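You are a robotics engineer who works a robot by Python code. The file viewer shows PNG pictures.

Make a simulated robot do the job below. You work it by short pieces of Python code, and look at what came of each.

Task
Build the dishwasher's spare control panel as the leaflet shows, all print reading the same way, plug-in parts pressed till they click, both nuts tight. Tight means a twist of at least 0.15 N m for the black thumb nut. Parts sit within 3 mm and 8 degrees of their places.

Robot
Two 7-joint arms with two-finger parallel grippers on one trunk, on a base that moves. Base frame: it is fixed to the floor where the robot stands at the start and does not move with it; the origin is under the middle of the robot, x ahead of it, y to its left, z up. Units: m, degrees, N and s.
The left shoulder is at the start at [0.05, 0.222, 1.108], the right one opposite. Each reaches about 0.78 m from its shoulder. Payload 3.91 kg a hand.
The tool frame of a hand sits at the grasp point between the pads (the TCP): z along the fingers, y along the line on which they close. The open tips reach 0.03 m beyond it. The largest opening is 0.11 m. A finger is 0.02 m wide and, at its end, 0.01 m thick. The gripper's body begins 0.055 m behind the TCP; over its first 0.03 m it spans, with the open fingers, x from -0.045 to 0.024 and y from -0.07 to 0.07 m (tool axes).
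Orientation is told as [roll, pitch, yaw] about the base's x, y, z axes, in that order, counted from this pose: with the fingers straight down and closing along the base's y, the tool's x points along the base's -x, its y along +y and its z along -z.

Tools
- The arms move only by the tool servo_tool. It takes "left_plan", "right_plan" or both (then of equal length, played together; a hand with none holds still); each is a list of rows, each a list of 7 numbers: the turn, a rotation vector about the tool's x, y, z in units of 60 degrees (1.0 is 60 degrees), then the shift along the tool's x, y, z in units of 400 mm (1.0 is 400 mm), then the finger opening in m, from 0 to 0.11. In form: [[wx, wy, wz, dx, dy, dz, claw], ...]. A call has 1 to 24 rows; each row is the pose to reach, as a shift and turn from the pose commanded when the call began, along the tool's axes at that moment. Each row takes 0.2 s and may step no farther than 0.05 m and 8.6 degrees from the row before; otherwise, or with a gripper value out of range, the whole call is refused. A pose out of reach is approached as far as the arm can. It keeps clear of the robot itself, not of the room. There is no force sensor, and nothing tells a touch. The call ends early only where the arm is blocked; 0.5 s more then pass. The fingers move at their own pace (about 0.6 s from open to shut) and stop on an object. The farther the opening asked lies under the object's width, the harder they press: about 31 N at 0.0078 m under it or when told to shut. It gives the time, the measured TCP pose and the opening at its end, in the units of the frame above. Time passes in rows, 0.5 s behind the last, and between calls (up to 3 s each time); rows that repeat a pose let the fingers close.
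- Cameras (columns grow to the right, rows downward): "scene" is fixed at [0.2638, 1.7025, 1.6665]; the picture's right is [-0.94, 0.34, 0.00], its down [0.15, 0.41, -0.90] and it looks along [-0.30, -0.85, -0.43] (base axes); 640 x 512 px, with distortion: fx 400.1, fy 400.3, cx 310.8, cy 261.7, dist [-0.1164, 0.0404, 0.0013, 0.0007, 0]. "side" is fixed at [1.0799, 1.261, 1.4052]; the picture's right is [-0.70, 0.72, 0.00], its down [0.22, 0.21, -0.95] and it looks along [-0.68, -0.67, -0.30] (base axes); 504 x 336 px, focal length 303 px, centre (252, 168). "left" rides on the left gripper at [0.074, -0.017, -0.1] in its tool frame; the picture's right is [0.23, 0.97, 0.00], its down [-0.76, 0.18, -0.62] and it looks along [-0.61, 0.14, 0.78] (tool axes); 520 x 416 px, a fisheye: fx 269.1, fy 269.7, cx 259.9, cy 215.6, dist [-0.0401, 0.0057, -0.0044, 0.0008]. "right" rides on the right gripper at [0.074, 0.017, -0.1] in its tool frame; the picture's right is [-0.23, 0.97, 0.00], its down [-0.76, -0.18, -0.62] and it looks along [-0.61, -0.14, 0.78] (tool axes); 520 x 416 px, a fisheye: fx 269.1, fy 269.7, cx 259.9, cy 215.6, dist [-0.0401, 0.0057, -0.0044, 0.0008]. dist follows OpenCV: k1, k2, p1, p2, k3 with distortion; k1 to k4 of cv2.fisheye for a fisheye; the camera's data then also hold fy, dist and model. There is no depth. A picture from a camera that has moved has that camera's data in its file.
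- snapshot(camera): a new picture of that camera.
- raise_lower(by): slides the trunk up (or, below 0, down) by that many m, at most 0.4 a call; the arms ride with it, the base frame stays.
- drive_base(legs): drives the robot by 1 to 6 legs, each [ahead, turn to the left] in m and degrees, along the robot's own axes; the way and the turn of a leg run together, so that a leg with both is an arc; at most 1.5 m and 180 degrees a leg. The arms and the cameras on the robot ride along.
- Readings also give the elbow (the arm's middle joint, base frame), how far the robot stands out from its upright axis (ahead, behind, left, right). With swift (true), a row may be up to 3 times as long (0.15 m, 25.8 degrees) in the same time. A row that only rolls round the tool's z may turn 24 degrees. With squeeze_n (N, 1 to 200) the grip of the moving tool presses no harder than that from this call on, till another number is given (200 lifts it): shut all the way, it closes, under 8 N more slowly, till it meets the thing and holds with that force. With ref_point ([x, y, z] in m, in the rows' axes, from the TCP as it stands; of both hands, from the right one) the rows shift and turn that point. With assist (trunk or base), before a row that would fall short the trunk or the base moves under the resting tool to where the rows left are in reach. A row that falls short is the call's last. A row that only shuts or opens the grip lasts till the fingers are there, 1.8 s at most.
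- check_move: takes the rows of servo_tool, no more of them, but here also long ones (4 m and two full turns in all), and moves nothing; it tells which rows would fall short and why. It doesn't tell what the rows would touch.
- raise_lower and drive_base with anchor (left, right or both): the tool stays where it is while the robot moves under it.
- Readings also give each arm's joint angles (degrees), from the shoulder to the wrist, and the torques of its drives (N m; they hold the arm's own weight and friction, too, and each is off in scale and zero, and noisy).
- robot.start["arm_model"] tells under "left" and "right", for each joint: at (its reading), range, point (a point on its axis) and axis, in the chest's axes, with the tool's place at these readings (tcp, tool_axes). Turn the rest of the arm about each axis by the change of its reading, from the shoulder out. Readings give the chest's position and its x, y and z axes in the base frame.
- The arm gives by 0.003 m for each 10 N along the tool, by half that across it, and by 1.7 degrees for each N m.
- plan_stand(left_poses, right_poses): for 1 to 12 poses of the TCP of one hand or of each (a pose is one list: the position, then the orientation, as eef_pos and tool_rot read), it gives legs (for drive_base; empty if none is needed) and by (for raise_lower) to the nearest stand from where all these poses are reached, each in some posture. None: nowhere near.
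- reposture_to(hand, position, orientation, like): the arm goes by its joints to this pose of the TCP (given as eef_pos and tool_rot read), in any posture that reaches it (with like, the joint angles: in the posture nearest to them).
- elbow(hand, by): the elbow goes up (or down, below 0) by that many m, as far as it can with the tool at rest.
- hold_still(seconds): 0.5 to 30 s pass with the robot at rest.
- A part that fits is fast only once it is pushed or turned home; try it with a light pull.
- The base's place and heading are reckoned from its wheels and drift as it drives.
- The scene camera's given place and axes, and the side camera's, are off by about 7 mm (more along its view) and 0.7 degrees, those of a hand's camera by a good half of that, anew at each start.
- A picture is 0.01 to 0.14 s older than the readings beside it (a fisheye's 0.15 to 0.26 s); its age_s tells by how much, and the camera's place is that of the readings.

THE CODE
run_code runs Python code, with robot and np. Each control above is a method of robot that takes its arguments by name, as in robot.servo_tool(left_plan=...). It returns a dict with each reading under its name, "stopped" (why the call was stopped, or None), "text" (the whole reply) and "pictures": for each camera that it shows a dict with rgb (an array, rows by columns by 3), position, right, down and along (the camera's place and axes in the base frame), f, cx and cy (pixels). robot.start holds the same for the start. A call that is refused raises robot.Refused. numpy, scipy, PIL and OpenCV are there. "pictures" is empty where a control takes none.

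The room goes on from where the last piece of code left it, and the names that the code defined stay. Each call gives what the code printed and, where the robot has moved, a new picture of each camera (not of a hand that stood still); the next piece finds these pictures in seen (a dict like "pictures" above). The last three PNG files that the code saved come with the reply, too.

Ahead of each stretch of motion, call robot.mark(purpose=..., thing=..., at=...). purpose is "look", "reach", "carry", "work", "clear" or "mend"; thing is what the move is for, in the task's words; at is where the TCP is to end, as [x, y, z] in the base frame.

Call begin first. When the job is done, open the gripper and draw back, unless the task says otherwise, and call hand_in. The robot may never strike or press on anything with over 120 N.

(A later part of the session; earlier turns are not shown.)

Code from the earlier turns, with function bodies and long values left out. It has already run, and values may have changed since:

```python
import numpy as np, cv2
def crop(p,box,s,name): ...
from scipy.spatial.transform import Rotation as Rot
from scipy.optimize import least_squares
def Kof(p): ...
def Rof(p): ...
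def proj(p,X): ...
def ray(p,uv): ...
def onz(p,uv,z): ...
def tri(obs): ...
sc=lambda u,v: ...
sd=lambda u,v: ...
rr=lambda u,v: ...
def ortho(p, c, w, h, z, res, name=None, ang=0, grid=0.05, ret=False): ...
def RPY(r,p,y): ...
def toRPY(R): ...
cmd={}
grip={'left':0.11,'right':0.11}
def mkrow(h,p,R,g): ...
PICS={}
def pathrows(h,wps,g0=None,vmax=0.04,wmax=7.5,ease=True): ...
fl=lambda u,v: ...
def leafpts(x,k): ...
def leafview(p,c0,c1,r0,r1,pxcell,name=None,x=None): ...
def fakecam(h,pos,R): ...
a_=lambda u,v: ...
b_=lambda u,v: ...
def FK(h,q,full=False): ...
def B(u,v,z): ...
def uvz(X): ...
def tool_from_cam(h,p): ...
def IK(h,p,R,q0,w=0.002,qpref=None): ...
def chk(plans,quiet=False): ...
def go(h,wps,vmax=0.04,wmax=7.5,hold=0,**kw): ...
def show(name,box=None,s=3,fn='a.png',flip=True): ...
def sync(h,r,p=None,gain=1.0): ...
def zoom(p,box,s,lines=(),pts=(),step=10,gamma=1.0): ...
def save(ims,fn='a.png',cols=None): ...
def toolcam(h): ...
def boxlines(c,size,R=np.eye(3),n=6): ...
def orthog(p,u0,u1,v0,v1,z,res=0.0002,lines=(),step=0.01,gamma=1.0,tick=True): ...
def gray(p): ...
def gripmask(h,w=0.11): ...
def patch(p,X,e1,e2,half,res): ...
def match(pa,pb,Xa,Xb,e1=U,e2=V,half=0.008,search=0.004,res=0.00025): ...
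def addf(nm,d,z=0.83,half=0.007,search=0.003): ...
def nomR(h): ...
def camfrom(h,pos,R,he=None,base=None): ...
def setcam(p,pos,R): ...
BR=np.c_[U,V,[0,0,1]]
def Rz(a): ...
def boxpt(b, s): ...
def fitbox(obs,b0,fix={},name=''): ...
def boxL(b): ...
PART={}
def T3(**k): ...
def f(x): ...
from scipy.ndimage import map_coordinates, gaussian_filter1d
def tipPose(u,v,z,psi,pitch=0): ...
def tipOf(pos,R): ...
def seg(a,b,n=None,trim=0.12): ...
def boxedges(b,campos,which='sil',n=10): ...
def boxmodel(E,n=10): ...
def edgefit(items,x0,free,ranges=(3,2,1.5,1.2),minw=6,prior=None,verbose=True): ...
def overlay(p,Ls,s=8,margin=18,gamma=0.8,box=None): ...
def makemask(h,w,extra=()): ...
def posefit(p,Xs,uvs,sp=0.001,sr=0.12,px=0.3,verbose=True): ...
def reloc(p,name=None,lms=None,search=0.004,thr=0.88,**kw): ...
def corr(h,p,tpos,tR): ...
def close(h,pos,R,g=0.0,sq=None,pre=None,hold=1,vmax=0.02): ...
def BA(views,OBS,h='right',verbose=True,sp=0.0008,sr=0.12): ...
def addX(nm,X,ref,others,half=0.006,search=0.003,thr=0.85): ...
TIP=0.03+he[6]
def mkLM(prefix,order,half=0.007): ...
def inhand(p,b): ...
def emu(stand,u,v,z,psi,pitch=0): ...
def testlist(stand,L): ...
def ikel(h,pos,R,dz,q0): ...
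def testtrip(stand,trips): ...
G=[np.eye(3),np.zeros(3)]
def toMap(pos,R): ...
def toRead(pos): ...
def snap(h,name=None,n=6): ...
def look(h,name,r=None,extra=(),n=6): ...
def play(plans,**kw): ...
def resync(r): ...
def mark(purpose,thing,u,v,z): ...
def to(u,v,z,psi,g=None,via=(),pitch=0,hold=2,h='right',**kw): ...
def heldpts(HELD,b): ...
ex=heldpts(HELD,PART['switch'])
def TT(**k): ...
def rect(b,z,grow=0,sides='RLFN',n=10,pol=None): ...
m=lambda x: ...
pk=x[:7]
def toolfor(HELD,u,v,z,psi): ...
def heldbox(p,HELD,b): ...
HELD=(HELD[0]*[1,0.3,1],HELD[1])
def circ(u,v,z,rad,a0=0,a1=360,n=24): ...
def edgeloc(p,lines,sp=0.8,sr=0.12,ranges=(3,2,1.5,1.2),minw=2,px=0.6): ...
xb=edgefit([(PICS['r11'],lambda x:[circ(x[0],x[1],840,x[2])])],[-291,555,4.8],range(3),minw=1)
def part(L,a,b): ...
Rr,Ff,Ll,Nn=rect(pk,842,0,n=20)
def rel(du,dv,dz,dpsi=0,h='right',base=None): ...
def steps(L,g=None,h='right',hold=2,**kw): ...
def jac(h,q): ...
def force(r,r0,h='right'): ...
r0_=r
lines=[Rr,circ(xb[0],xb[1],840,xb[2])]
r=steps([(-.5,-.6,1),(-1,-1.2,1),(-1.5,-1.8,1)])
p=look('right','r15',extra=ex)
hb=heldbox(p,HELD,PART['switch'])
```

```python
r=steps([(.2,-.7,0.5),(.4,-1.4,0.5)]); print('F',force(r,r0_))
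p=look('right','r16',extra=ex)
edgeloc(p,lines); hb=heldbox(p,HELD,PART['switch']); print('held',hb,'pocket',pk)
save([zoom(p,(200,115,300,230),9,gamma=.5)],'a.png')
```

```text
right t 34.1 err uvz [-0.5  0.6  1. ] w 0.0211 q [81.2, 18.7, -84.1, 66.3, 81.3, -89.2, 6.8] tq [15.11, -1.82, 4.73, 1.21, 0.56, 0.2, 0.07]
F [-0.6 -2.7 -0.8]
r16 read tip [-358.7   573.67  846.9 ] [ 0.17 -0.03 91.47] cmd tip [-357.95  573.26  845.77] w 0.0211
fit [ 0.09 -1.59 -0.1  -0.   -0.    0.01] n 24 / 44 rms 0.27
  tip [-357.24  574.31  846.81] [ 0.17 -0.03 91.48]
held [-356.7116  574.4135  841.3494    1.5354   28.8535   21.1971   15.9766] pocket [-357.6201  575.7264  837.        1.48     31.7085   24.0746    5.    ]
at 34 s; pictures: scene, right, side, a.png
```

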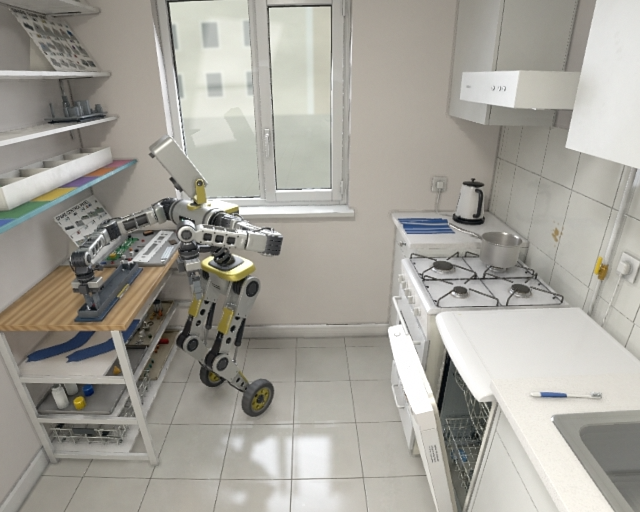

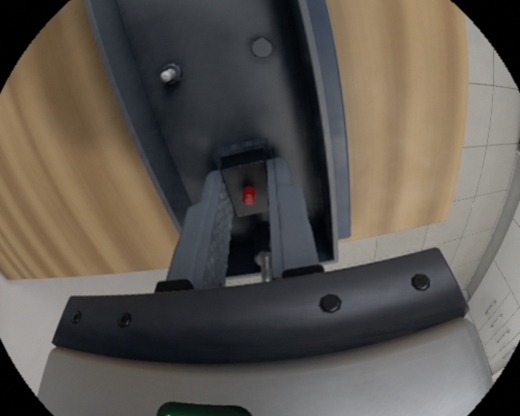

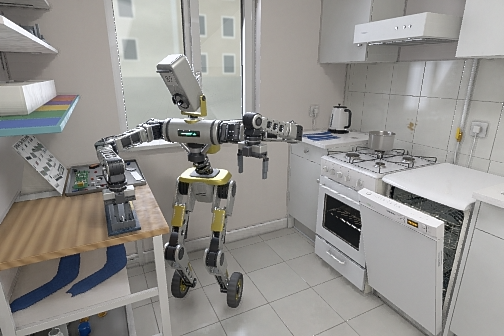

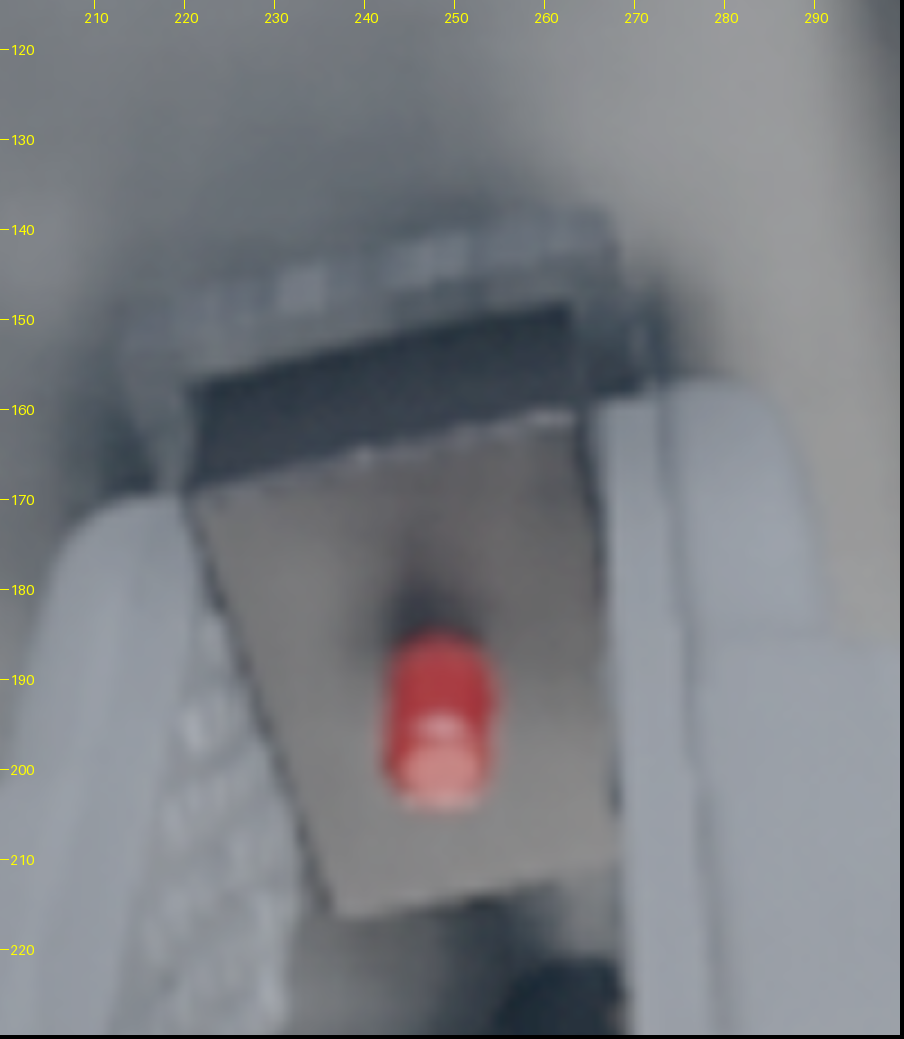

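```python
mark('work','switch',-357,575,844)
def edgepts(p,zfun,maxn=250,minw=8):
    """strong edge points of picture p lifted to 3D with zfun(u,v,ray)->z or None"""
    g=cv2.GaussianBlur(gray(p),(0,0),1.0); e=cv2.Canny(np.clip(g*1.5,0,255).astype(np.uint8),20,45,L2gradient=True)>0; e&=p['mask']>0
    return np.argwhere(e)[:,::-1].astype(float)
def direct(pa,pb,z,region=None,sr=0.05,sp=3.0,verbose=True):
    """pose of pb from pa by image alignment on a plane at height z (mm); small motions"""
    hp=lambda p:(lambda g:cv2.GaussianBlur(g,(0,0),1.0)-cv2.GaussianBlur(g,(0,0),4))(np.log(gray(p)+15))
    A,Bm=hp(pa),hp(pb); er=lambda m:cv2.erode(m,np.ones((11,11),np.uint8))>0
    gy,gx=np.gradient(A); ok=er(pa['mask'])&er(pb['mask'])&(np.hypot(gx,gy)>0.004)
    uv=np.argwhere(ok)[:,::-1].astype(float); d=ray(pa,uv); uv=uv[d[:,2]<-.3]; X=onz(pa,uv,z/1e3); c=uvz(X)*1e3
    if region is not None: k=region(c[:,0],c[:,1]); uv,X=uv[k],X[k]
    a=A[uv[:,1].astype(int),uv[:,0].astype(int)]
    pos,R=pa['pose']; R0b=pb['read'][1]@pa['read'][1].T@R; p0=pos+pb['read'][0]-pa['read'][0]
    def f(x):
        q=proj(camfrom(pb['hand'],p0+x[:3]/1e3,Rot.from_rotvec(np.radians(x[3:6])).as_matrix()@R0b),X)
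        return np.r_[(map_coordinates(Bm,[q[:,1],q[:,0]],order=1,mode='nearest')*x[6]-a)/0.05,x[:3]/sp,x[3:6]/sr]
    s=least_squares(f,np.r_[np.zeros(6),1],loss='soft_l1',f_scale=0.5,diff_step=None,x_scale=[1,1,1,.2,.2,.2,.1],jac='3-point')
    setcam(pb,p0+s.x[:3]/1e3,Rot.from_rotvec(np.radians(s.x[3:6])).as_matrix()@R0b)
    if verbose: print('direct n',len(a),'x',s.x.round(2),'tip',tipOf(*pb['pose']).round(2),'moved',(tipOf(*pb['pose'])-tipOf(*pa['pose'])).round(2))
reg=lambda u,v:(u>-420)&(v>515)&(v<640)
for k,(dv,dz) in enumerate([(1.0,[-2,-5]),(0,[-3,-6,-9])]):
    r=steps([(0,dv,z_) for z_ in dz]); print('F',force(r,r0_))
    p=look('right','r17_%d'%k,extra=ex); direct(PICS['r16'],p,850,reg)
save([zoom(n,(200,115,300,230),7,gamma=.5) for n in('r17_0','r17_1')],'a.png')
```

```text
right t 35.0 err uvz [-0.6 -0.4  5.9] w 0.021 q [81.1, 18.3, -84.1, 65.5, 81.3, -89.3, 6.5] tq [12.74, -0.83, 3.24, -0.13, -0.28, 1.37, -0.02]
F [-7.1  1.3 -9.3]
r17_0 read tip [-358.01  573.74  845.79] [ 0.18  0.15 91.31] cmd tip [-357.95  574.26  840.77] w 0.021
direct n 29586 x [0.29 0.62 0.68 0.16 0.13 0.08 1.01] tip [-357.29  574.35  846.37] moved [-0.05  0.04 -0.43]
right t 36.1 err uvz [-0.7 -0.4 14.9] w 0.021 q [80.9, 18.1, -84.0, 65.2, 81.0, -89.3, 6.3] tq [5.44, -1.37, -0.13, -1.08, -0.4, 2.16, -0.02]
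F [-11.3   1.5 -25.3]
r17_1 read tip [-357.68  573.8   846.33] [-0.08  0.03 91.32] cmd tip [-357.95  574.26  831.77] w 0.021
direct n 29586 x [ 0.3   1.08 -0.01  0.01  0.17  0.07  1.01] tip [-357.31  574.28  846.23] moved [-0.07 -0.03 -0.58]
at 36 s; pictures: scene, side, a.png
```

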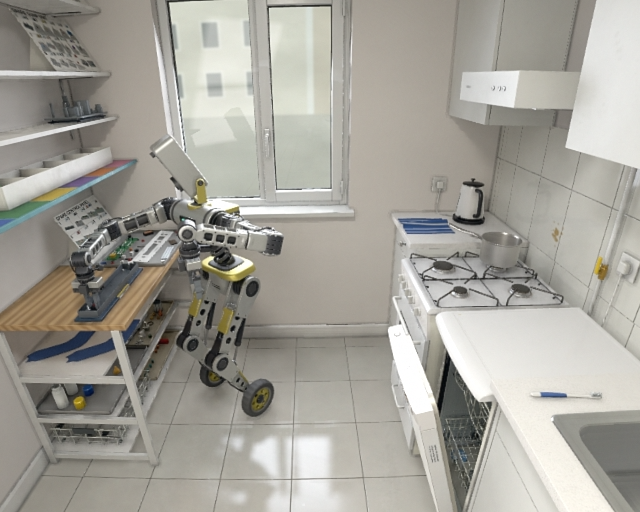

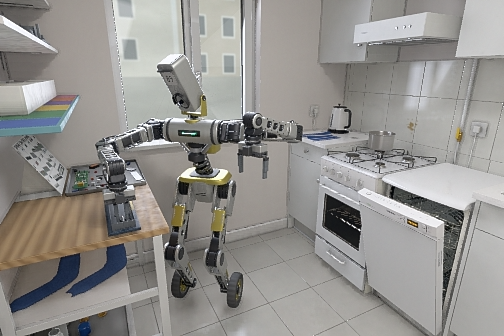

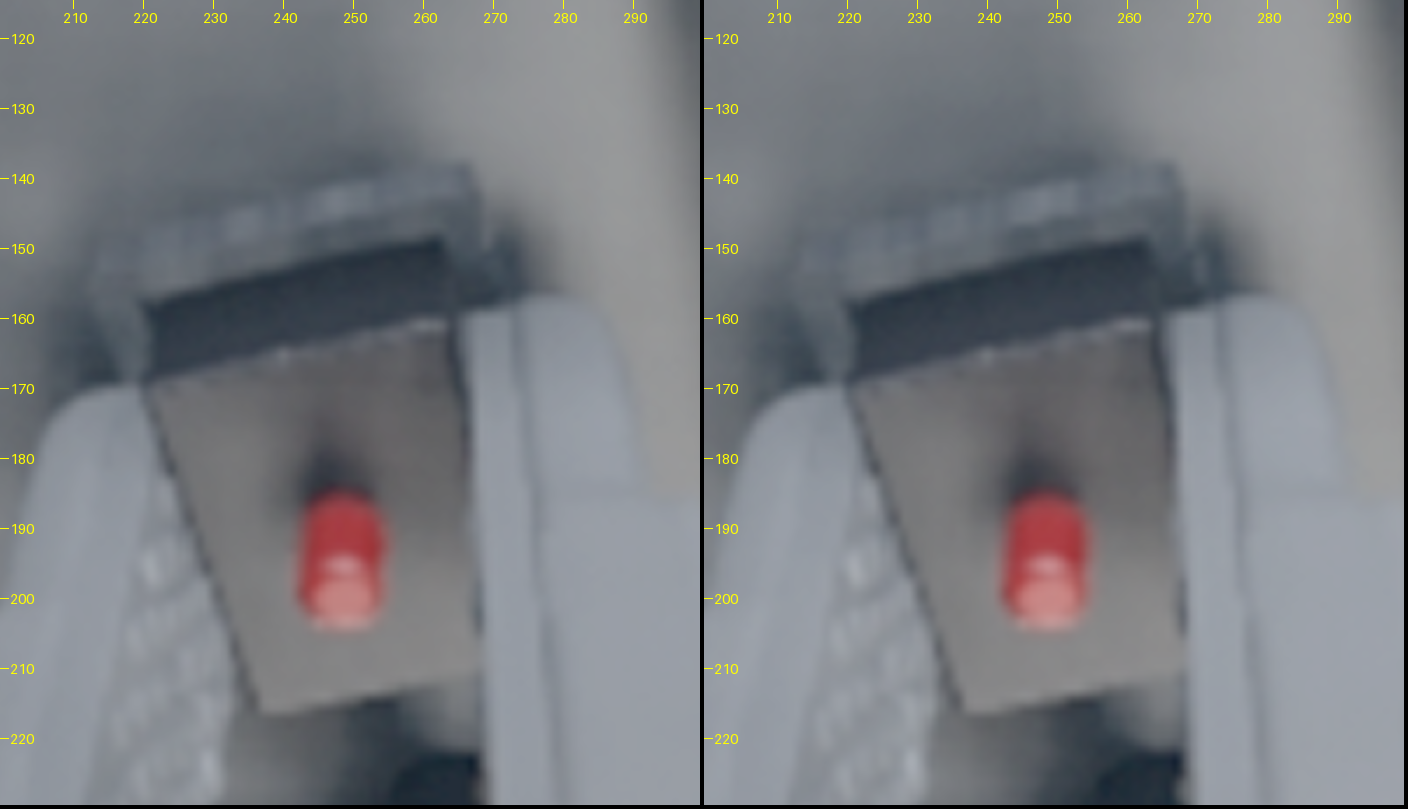

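```python
r=steps([(0.3,0,7),(0.5,0,14)],hold=0)
r=steps([(0,0,0),(0,0,2),(0,0,4.5)],squeeze_n=2.5); print('F',force(r,r0_))
p=look('right','r18',extra=ex); direct(PICS['r16'],p,850,reg)
save([zoom(n,(200,115,300,230),7,gamma=.5) for n in('r17_1','r18')],'a.png')
```

```text
right t 36.9 err uvz [-1.3 -0.4  1. ] w 0.0211 q [82.6, 18.5, -86.0, 65.7, 83.3, -88.8, 6.7] tq [15.87, -2.01, 5.53, 0.06, 0.21, 0.89, -0.06]
right t 37.9 err uvz [-0.6 -0.2 -0.3] w 0.022 q [82.8, 18.9, -85.9, 66.6, 83.1, -88.8, 7.3] tq [17.38, -1.41, 5.8, 0.65, 0.34, 0.42, 0.03]
F [-1.9 -1.3  2.8]
r18 read tip [-357.63  574.55  850.22] [ 0.01 -0.07 91.29] cmd tip [-357.45  574.26  850.27] w 0.022
direct n 29440 x [-1.09  1.71 -0.27 -0.14 -0.85  0.12  0.97] tip [-357.48  573.98  849.85] moved [-0.24 -0.33  3.05]
at 38 s; pictures: scene, right, side, a.png
```

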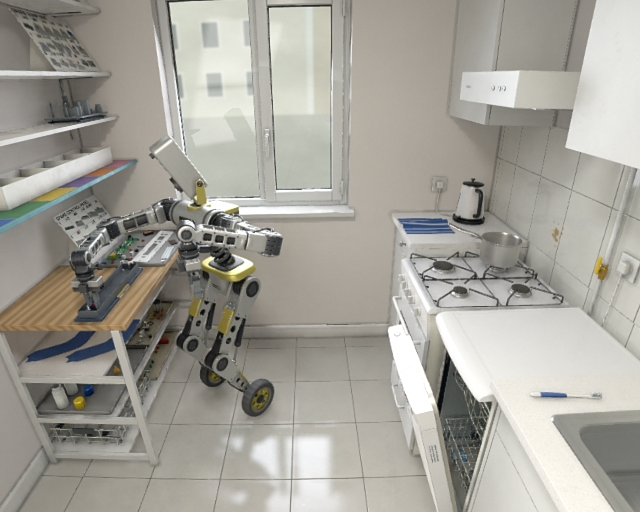

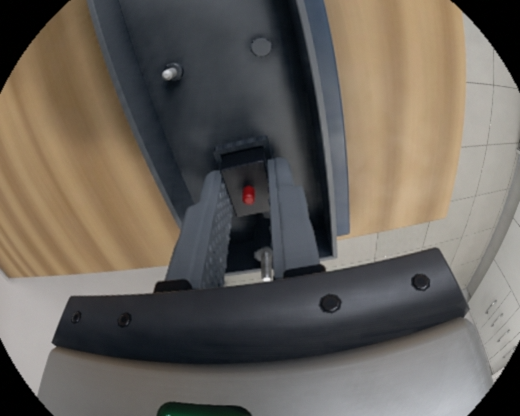

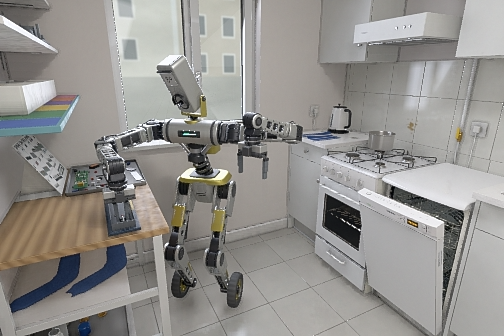

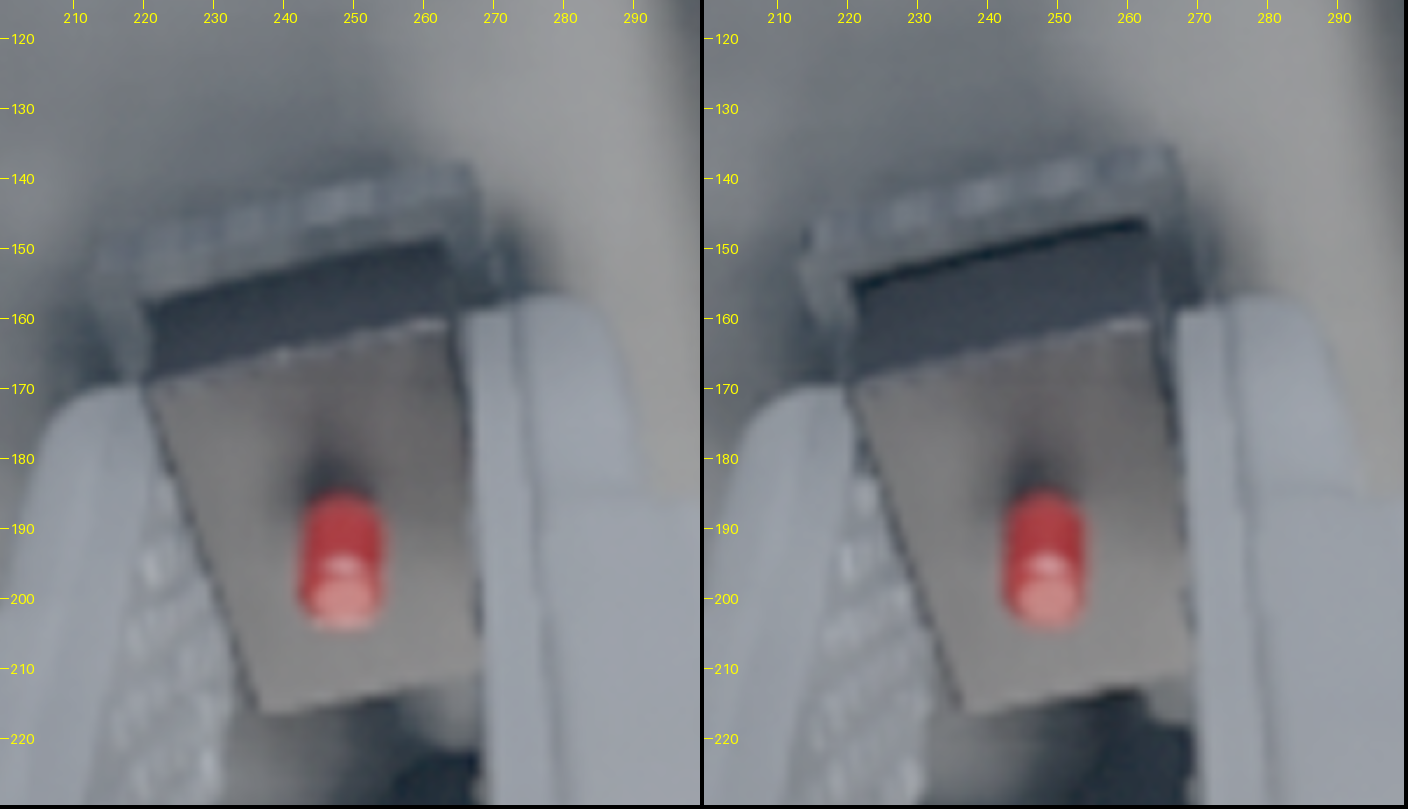

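```python
mark('mend','switch',-357,575,848)
r=steps([(0,0,-2),(0,0,-4.3)],hold=1)
c0=cmd['right']
rows=[(*rel(0,0,0),0.028)]*2+[(*rel(0,0.5,4.5),0.028)]*3
r=play({'right':rows},squeeze_n=200)
p=look('right','r19',extra=ex); direct(PICS['r16'],p,850,reg)
r=play({'right':[(*cmd['right'],0.0)]*2}); r0_=r
p=look('right','r20',extra=ex); direct(PICS['r16'],p,850,reg)
save([zoom(n,(200,115,300,230),7,gamma=.5) for n in('r19','r20')],'a.png')
```

```text
right t 38.9 err uvz [-0.1 -0.6  0.6] w 0.022 q [82.4, 19.0, -85.9, 66.8, 82.7, -88.2, 7.3] tq [14.73, -1.22, 4.38, 1.1, 0.45, 0.22, 0.03]
right t 40.1 err uvz [ 0.1  0.4 -0.7] w 0.028 q [82.7, 19.1, -85.5, 66.8, 83.1, -88.7, 7.1] tq [16.23, 0.19, 4.92, 0.38, 0.02, 0.0, 0.03]
r19 read tip [-357.47  574.45  850.76] [ 0.27 -0.28 91.34] cmd tip [-357.45  574.76  850.47] w 0.028
direct n 28319 x [-1.6   2.98  0.07  0.02 -0.91  0.19  0.96] tip [-358.42  572.97  850.74] moved [-1.19 -1.33  3.93]
right t 40.9 err uvz [ 0.1  0.6 -0.6] w 0.0208 q [82.7, 19.1, -85.5, 66.8, 83.1, -88.7, 7.1] tq [16.1, -0.78, 4.7, 0.4, 0.11, 0.05, 0.03]
r20 read tip [-357.45  574.71  850.81] [ 0.25 -0.28 91.33] cmd tip [-357.45  574.76  850.47] w 0.0208
direct n 29557 x [-1.    1.71  0.25  0.01 -0.82  0.09  0.97] tip [-357.39  574.19  850.96] moved [-0.15 -0.11  4.16]
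at 41 s; pictures: scene, side, a.png
```

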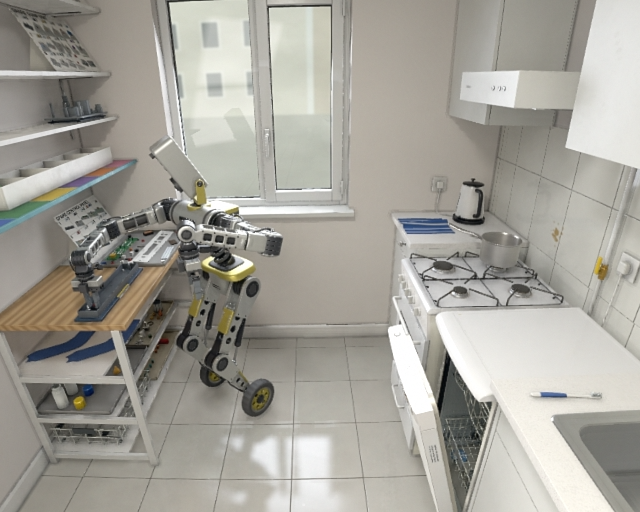

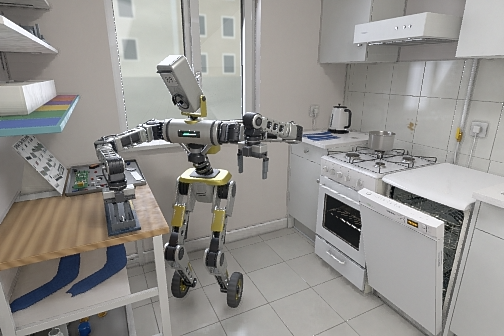

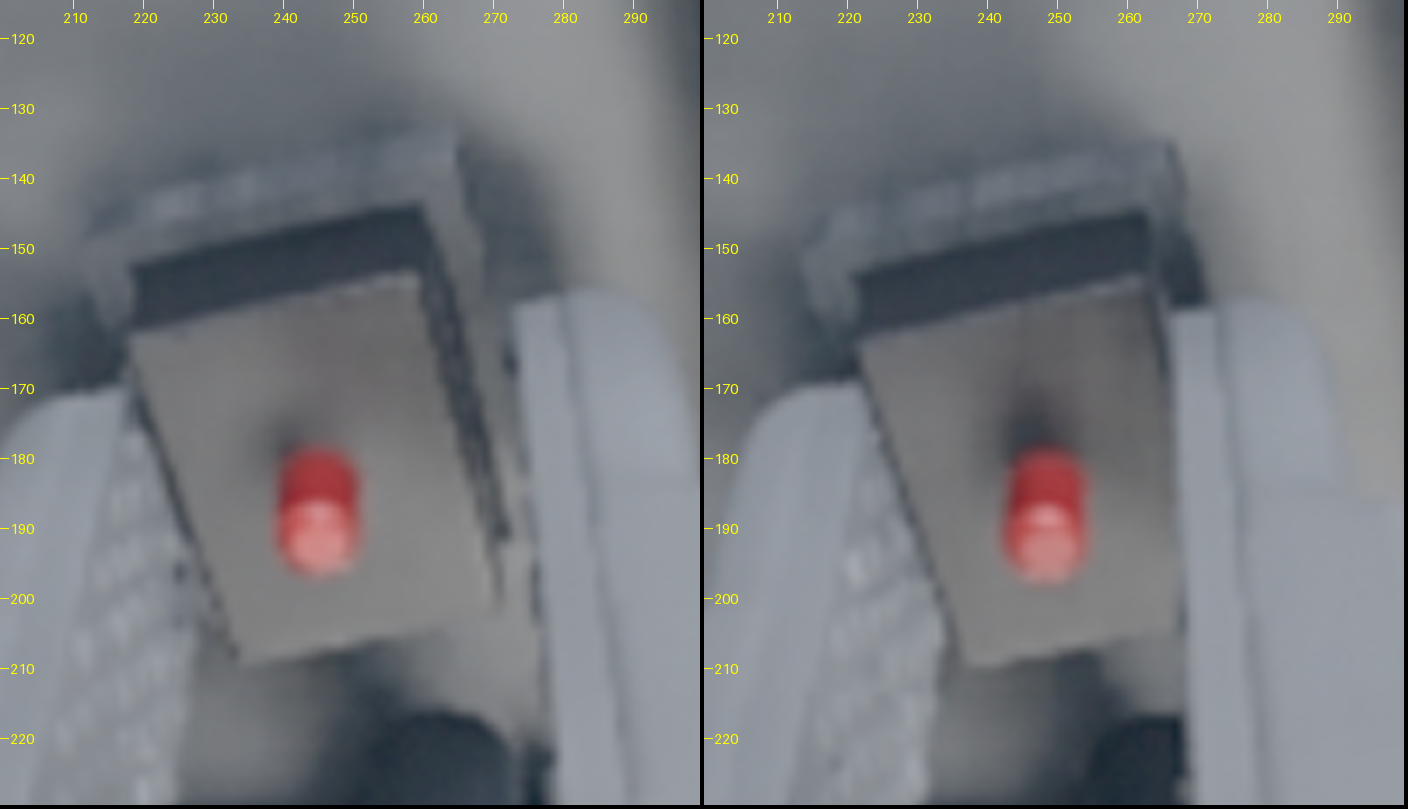

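```python
def shiftat(a,b,c,half=14):
    A=gray(PICS[a]);Bm=gray(PICS[b]); x,y=c
    T=A[y-half:y+half+1,x-half:x+half+1]; S_=Bm[y-half-6:y+half+7,x-half-6:x+half+7]
    T=cv2.resize(T,None,fx=4,fy=4,interpolation=cv2.INTER_CUBIC);S_=cv2.resize(S_,None,fx=4,fy=4,interpolation=cv2.INTER_CUBIC)
    c_=cv2.matchTemplate(S_,T,cv2.TM_CCOEFF_NORMED); j,i=np.unravel_index(c_.argmax(),c_.shape); return (i/4-6,j/4-6,round(float(c_.max()),2))
for a,b_ in(('r19','r20'),('r16','r17_1'),('r18','r20'),('r13','r14')):
    print(a,b_,{n:shiftat(a,b_,c) for n,c in dict(pin=(170,72),boss=(261,46),fixcorner=(348,234),benchcorner=(447,214),wood=(400,120),floor=(400,245),knee=(485,90)).items()})
for n in('r16','r17_1','r18','r19','r20'): print(n,PICS[n]['rd']['chest position'],PICS[n]['rd']['chest axes'],PICS[n]['rd']['robot x, y, heading'])
```

```text
r19 r20 {'pin': (np.float64(2.75), np.float64(1.25), 0.99), 'boss': (np.float64(2.75), np.float64(1.75), 0.97), 'fixcorner': (np.float64(1.5), np.float64(0.25), 1.0), 'benchcorner': (np.float64(0.5), np.float64(0.0), 0.99), 'wood': (np.float64(1.25), np.float64(0.5), 1.0), 'floor': (np.float64(0.0), np.float64(0.0), 1.0), 'knee': (np.float64(0.0), np.float64(0.0), 0.98)}
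r16 r17_1 {'pin': (np.float64(-0.5), np.float64(0.25), 0.99), 'boss': (np.float64(-0.25), np.float64(-0.25), 0.99), 'fixcorner': (np.float64(0.5), np.float64(0.5), 1.0), 'benchcorner': (np.float64(1.25), np.float64(0.25), 0.99), 'wood': (np.float64(0.5), np.float64(0.25), 1.0), 'floor': (np.float64(0.0), np.float64(0.0), 1.0), 'knee': (np.float64(0.75), np.float64(0.0), 0.95)}
r18 r20 {'pin': (np.float64(0.75), np.float64(-0.25), 0.99), 'boss': (np.float64(0.25), np.float64(0.0), 0.98), 'fixcorner': (np.float64(-0.5), np.float64(-1.25), 1.0), 'benchcorner': (np.float64(-1.5), np.float64(-1.0), 0.99), 'wood': (np.float64(-1.0), np.float64(-1.0), 1.0), 'floor': (np.float64(0.0), np.float64(0.0), 1.0), 'knee': (np.float64(-1.25), np.float64(-1.0), 0.96)}
r13 r14 {'pin': (np.float64(2.25), np.float64(4.0), 0.98), 'boss': (np.float64(1.75), np.float64(4.25), 0.95), 'fixcorner': (np.float64(0.5), np.float64(2.5), 0.99), 'benchcorner': (np.float64(-0.25), np.float64(2.0), 0.99), 'wood': (np.float64(0.25), np.float64(3.0), 1.0), 'floor': (np.float64(0.0), np.float64(0.0), 1.0), 'knee': (np.float64(-0.5), np.float64(1.0), 0.93)}
r16 [0.1423, -0.054, 1.112] [[0.8571, 0.5152, -0.0001], [-0.5152, 0.8571, 0.0002], [0.0002, -0.0002, 1.0]] [0.1404, -0.053, 30.7]
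r17_1 [0.1413, -0.0561, 1.1123] [[0.8572, 0.515, 0.0032], [-0.515, 0.8572, 0.0001], [-0.0027, -0.0017, 1.0]] [0.1403, -0.053, 30.7]
r18 [0.1423, -0.0567, 1.1097] [[0.8571, 0.5151, -0.0001], [-0.5151, 0.8571, 0.0003], [0.0002, -0.0002, 1.0]] [0.1403, -0.053, 30.7]
r19 [0.1421, -0.0566, 1.1098] [[0.8571, 0.5151, 0.0], [-0.5151, 0.8571, 0.0], [0.0, 0.0, 1.0]] [0.1403, -0.053, 30.7]
r20 [0.1422, -0.0566, 1.1098] [[0.8571, 0.5151, 0.0], [-0.5151, 0.8571, 0.0], [0.0001, 0.0, 1.0]] [0.1403, -0.053, 30.7]
at 41 s; pictures: none, as the robot has not moved
```

```python
def direct(pa,pb,z,region=None,sr=0.05,sp=3.0,verbose=True,nmax=5000):
    hp=lambda p:(lambda g:cv2.GaussianBlur(g,(0,0),1.0)-cv2.GaussianBlur(g,(0,0),4))(np.log(gray(p)+15))
    A,Bm=hp(pa),hp(pb); er=lambda m:cv2.erode(m,np.ones((11,11),np.uint8))>0
    gy,gx=np.gradient(A); ok=er(pa['mask'])&er(pb['mask'])&(np.hypot(gx,gy)>0.006)
    uv=np.argwhere(ok)[:,::-1].astype(float); d=ray(pa,uv); uv=uv[d[:,2]<-.3]; X=onz(pa,uv,z/1e3); c=uvz(X)*1e3
    if region is not None: k=region(c[:,0],c[:,1]); uv,X=uv[k],X[k]
    k=np.random.RandomState(0).permutation(len(uv))[:nmax]; uv,X=uv[k],X[k]
    a=A[uv[:,1].astype(int),uv[:,0].astype(int)]; wt=np.sqrt(60/len(a))
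    pos,R=pa['pose']; R0b=pb['read'][1]@pa['read'][1].T@R; p0=pos+pb['read'][0]-pa['read'][0]
    def f(x):
        q=proj(camfrom(pb['hand'],p0+x[:3]/1e3,Rot.from_rotvec(np.radians(x[3:6])).as_matrix()@R0b),X)
        e=(map_coordinates(Bm,[q[:,1],q[:,0]],order=1,mode='nearest')*x[6]-a)/0.02
        return np.r_[wt*e/(1+e*e/4)**.25,x[:3]/sp,x[3:6]/sr,(x[6]-1)*10]
    s=least_squares(f,np.r_[np.zeros(6),1],x_scale=[1,1,1,.2,.2,.2,.1],jac='3-point')
    setcam(pb,p0+s.x[:3]/1e3,Rot.from_rotvec(np.radians(s.x[3:6])).as_matrix()@R0b)
    if verbose: print('direct n',len(a),'x',s.x.round(2),'tip',tipOf(*pb['pose']).round(2),'moved',(tipOf(*pb['pose'])-tipOf(*pa['pose'])).round(2))
mark('work','switch',-357,575,848)
for k,L in enumerate([[(0,0.8,-3),(0,0.8,-6)],[(0.3,0,-3),(0.6,0,-6),(1,0,-9)]]):
    r=steps(L); print('F',force(r,r0_))
    p=look('right','r21_%d'%k,extra=ex); direct(PICS['r20'],p,850,reg)
save([zoom(n,(200,115,300,230),5,gamma=.5) for n in('r20','r21_0','r21_1')],'a.png')
```

```text
right t 41.8 err uvz [-1.3 -1.5  5.4] w 0.0208 q [82.5, 18.9, -85.5, 66.3, 82.9, -88.7, 6.8] tq [12.7, -1.34, 3.26, 0.34, 0.1, 0.59, 0.05]
F [-2.8 -0.3 -7.6]
r21_0 read tip [-358.33  574.81  849.85] [ 0.21 -0.3  91.38] cmd tip [-357.45  575.56  844.47] w 0.0208
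direct n 5000 x [ 0.14 -0.86 -0.37  0.    0.    0.    1.02] tip [-357.51  574.72  849.63] moved [-0.12  0.53 -1.33]
right t 42.9 err uvz [-2.4 -1.5 14.4] w 0.0208 q [82.3, 19.0, -85.3, 66.4, 82.6, -88.5, 6.8] tq [5.06, -0.56, -0.57, -0.13, 0.12, 0.64, 0.05]
F [ -3.   -0.1 -22.7]
r21_1 read tip [-358.23  573.82  849.68] [ 0.11 -0.67 91.45] cmd tip [-356.45  575.56  835.47] w 0.0208
direct n 5000 x [ 1.12 -1.06 -0.18 -0.01  0.01 -0.03  1.02] tip [-357.55  574.72  849.66] moved [-0.17  0.52 -1.3 ]
at 43 s; pictures: scene, side, a.png
```

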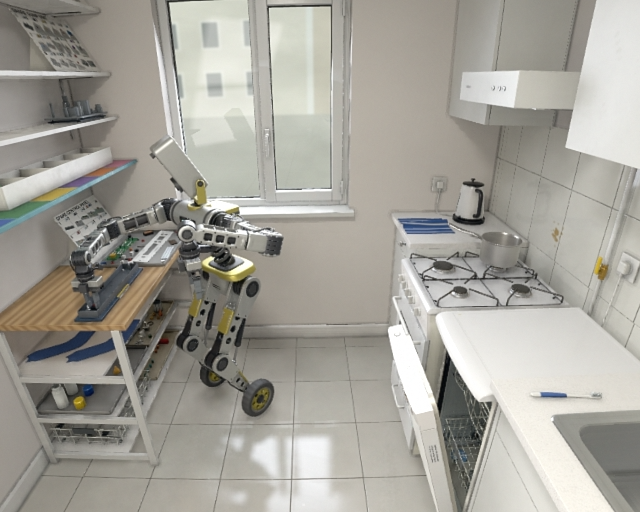

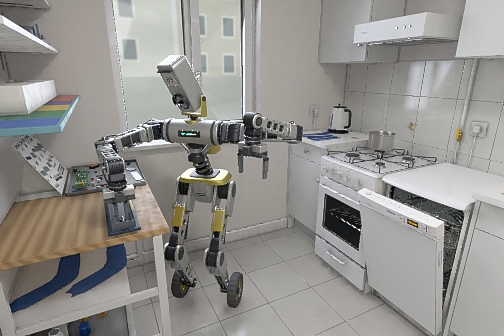

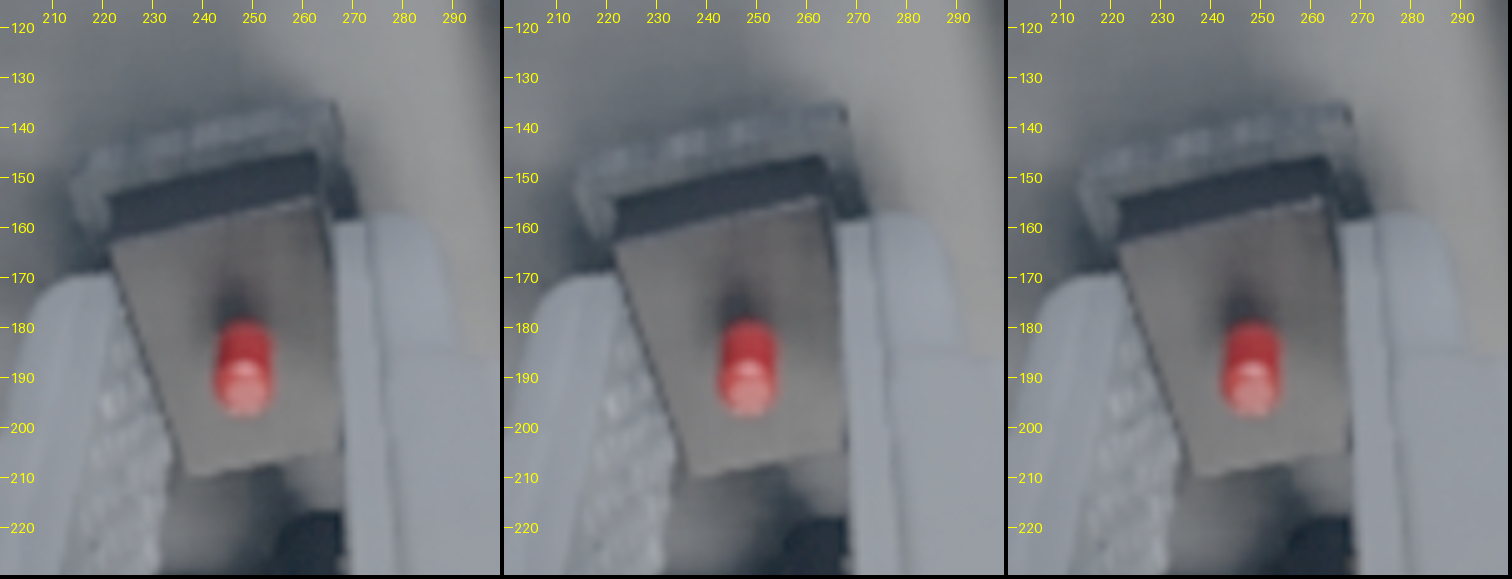

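```python
r=steps([(-0.5,0,7),(-1,0,14)],hold=0)
r=steps([(0,0,0),(0,0,2.5),(0,0,5)],squeeze_n=2.5); print('F',force(r,r0_))
p=look('right','r22',extra=ex); direct(PICS['r20'],p,850,reg)
save([zoom(n,(200,115,300,230),7,gamma=.5) for n in('r21_1','r22')],'a.png')
```

```text
right t 43.6 err uvz [-1.4 -1.5  0.4] w 0.0208 q [82.4, 19.3, -85.2, 67.0, 82.7, -88.7, 7.1] tq [16.03, 1.53, 4.7, -0.07, -0.27, -0.35, 0.02]
right t 44.7 err uvz [ 0.6 -0.7 -1.5] w 0.0221 q [82.6, 18.9, -84.9, 66.3, 83.1, -89.4, 6.6] tq [19.29, 1.36, 5.74, -0.51, -0.52, -0.05, -0.01]
F [0.3 3.9 5.3]
r22 read tip [-357.16  574.58  853.33] [ 0.45 -0.06 91.48] cmd tip [-357.45  575.56  854.47] w 0.0221
direct n 5000 x [ 0.73  0.   -0.87 -0.01 -0.   -0.02  0.99] tip [-357.35  574.75  852.61] moved [0.04 0.55 1.64]
at 45 s; pictures: scene, right, side, a.png
```

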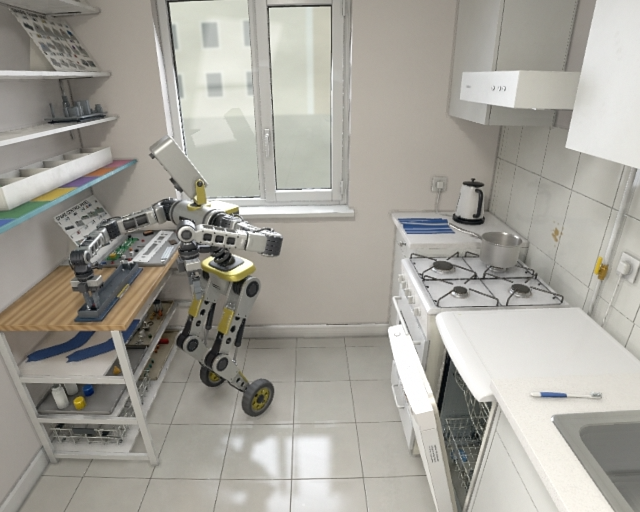

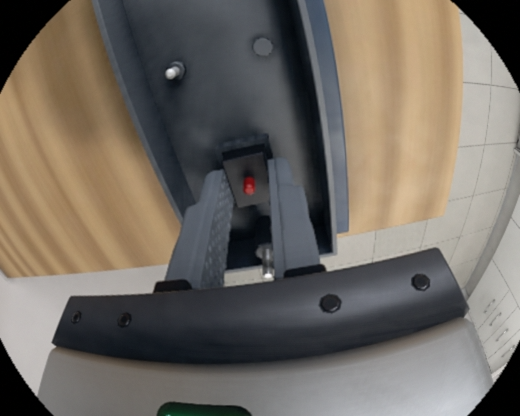

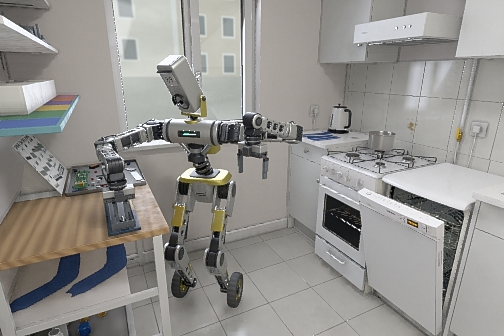

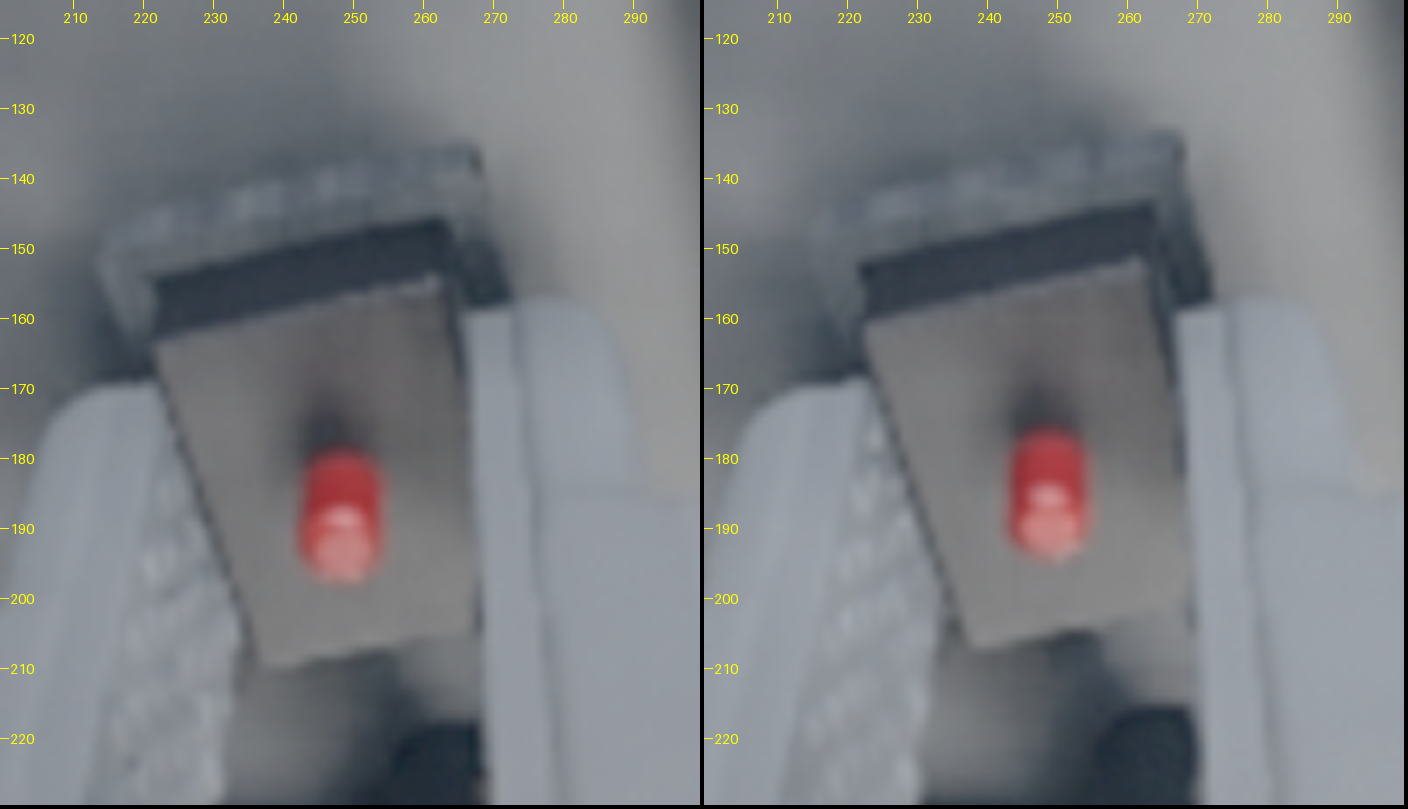

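```python
mark('clear','switch',-357,575,915)
c=tipOf(*cmd['right'])
rows=[(*cmd['right'],0.032)]+pathrows('right',[(*tipPose(c[0],c[1],905,91),0.04),(*tipPose(-290,580,925,55),0.075)],g0=0.032)
rows+=[rows[-1]]*2; assert chk({'right':rows}); r=play({'right':rows},squeeze_n=200)
p=look('right','r23')
mark('reach','board',352,745,842)
r=to(-135,590,925,0,0.075); p=look('right','r24')
save([zoom('r23',(60,0,460,290),2.2,gamma=.7,step=20),zoom('r24',(20,40,480,290),2.2,gamma=.7,step=20)],'a.png',cols=1)
```

```text
right t 47.3 err uvz [ 1.4  1.8 -0.2] w 0.0747 q [86.7, 32.8, -79.8, 87.0, 86.6, -98.2, 49.9] tq [15.39, -0.54, 5.45, -0.56, 0.06, -0.07, -0.04]
r23 read tip [-288.16  581.4   924.96] [-0.   -0.03 54.85] cmd tip [-290.  580.  925.] w 0.0747
right t 49.6 err uvz [0.6 1.7 1.1] w 0.0747 q [84.9, 62.4, -77.1, 118.3, 91.7, -98.3, 106.8] tq [10.18, 0.11, 4.99, -1.03, 0.01, -0.04, -0.04]
r24 read tip [-134.85  590.79  926.48] [ 0.16 -0.06 -0.15] cmd tip [-135.  590.  925.] w 0.0747
at 50 s; pictures: scene, right, side, a.png
```

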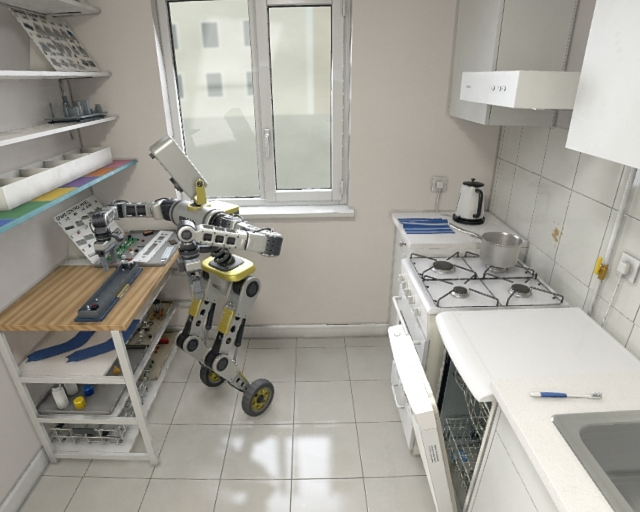

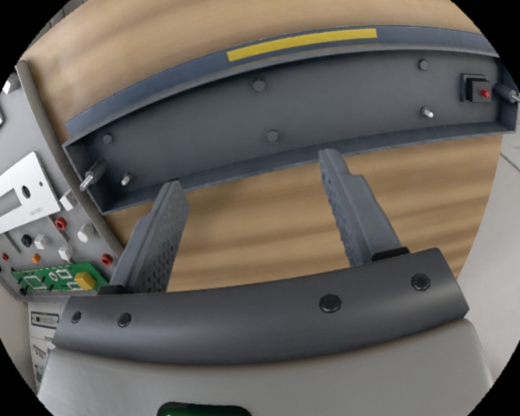

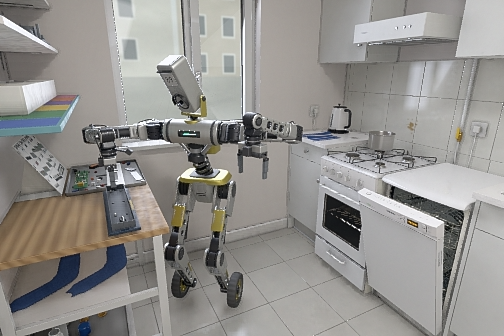

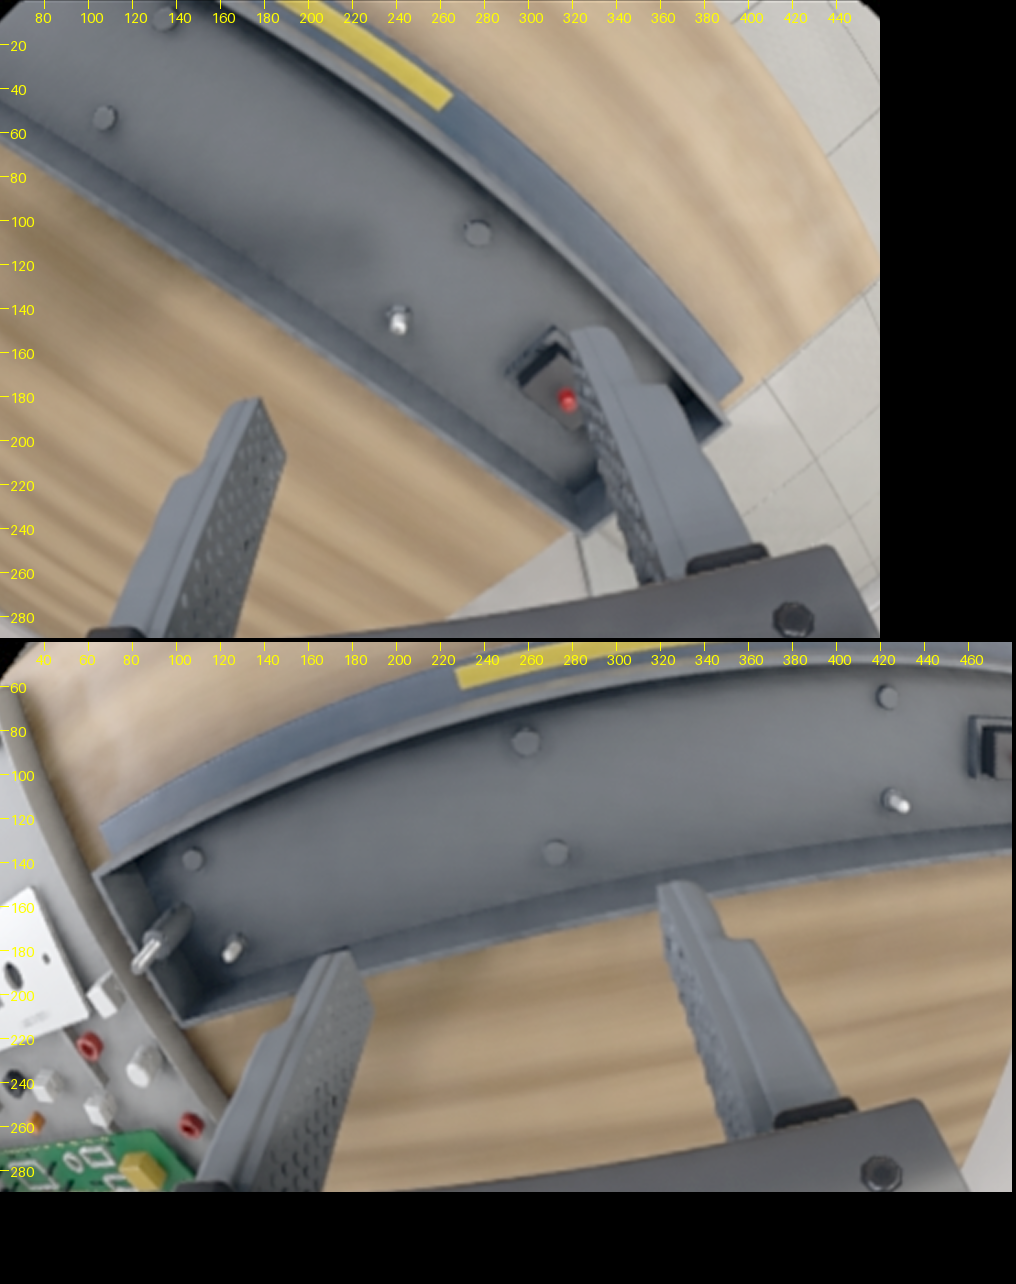

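```python
save([zoom('r24',(55,115,145,220),7,gamma=.7),zoom('r24',(410,50,520,140),7,gamma=.7)],'a.png')
save([zoom('r23',(220,125,260,165),10,gamma=.8),zoom('r11',(175,40,215,80),10,gamma=.8),zoom('r19',(145,50,190,90),10,gamma=.8),zoom('r19',(240,230,290,290),8,gamma=.8)],'b.png')
TT(r9=(327.5,219.7),r10=(287,111.3),r11=(262.2,40.7),r23=(277.3,105.3),r24=(423.5,64.8))
TT(r9=(311.3,90.5),r24=(259,84.7))
TT(r9=(260,99.7),r23=(107.7,53),r24=(272.3,135))
TT(r10=(329.8,238),r11=(324.5,209),r23=(392,192))
TT(r23=(325.5,242.5),r24=(513,132),r10=(247,251.5))
```

```text
[-291.2  555.   840.5] [array([1.1, 0.2]), array([-1.2, -0.6]), array([-0. ,  0.3]), array([0.5, 0.8]), array([-0.7, -0. ])]
[-148.1  558.4  838.9] [array([ 0.1, -0.1]), array([0.1, 0.1])]
[-148.8  602.7  840. ] [array([-0. ,  0.2]), array([ 0.2, -0.1]), array([-0.3,  0.2])]
[-411.5  532.   865.2] [array([-0.5, -0.1]), array([ 0.3, -0.8]), array([0.6, 0.5])]
[-413.   614.5  863.5] [array([-0.1,  0.6]), array([ 0.8, -1. ]), array([-1.3, -1.2])]
at 50 s; pictures: a.png, b.png
```

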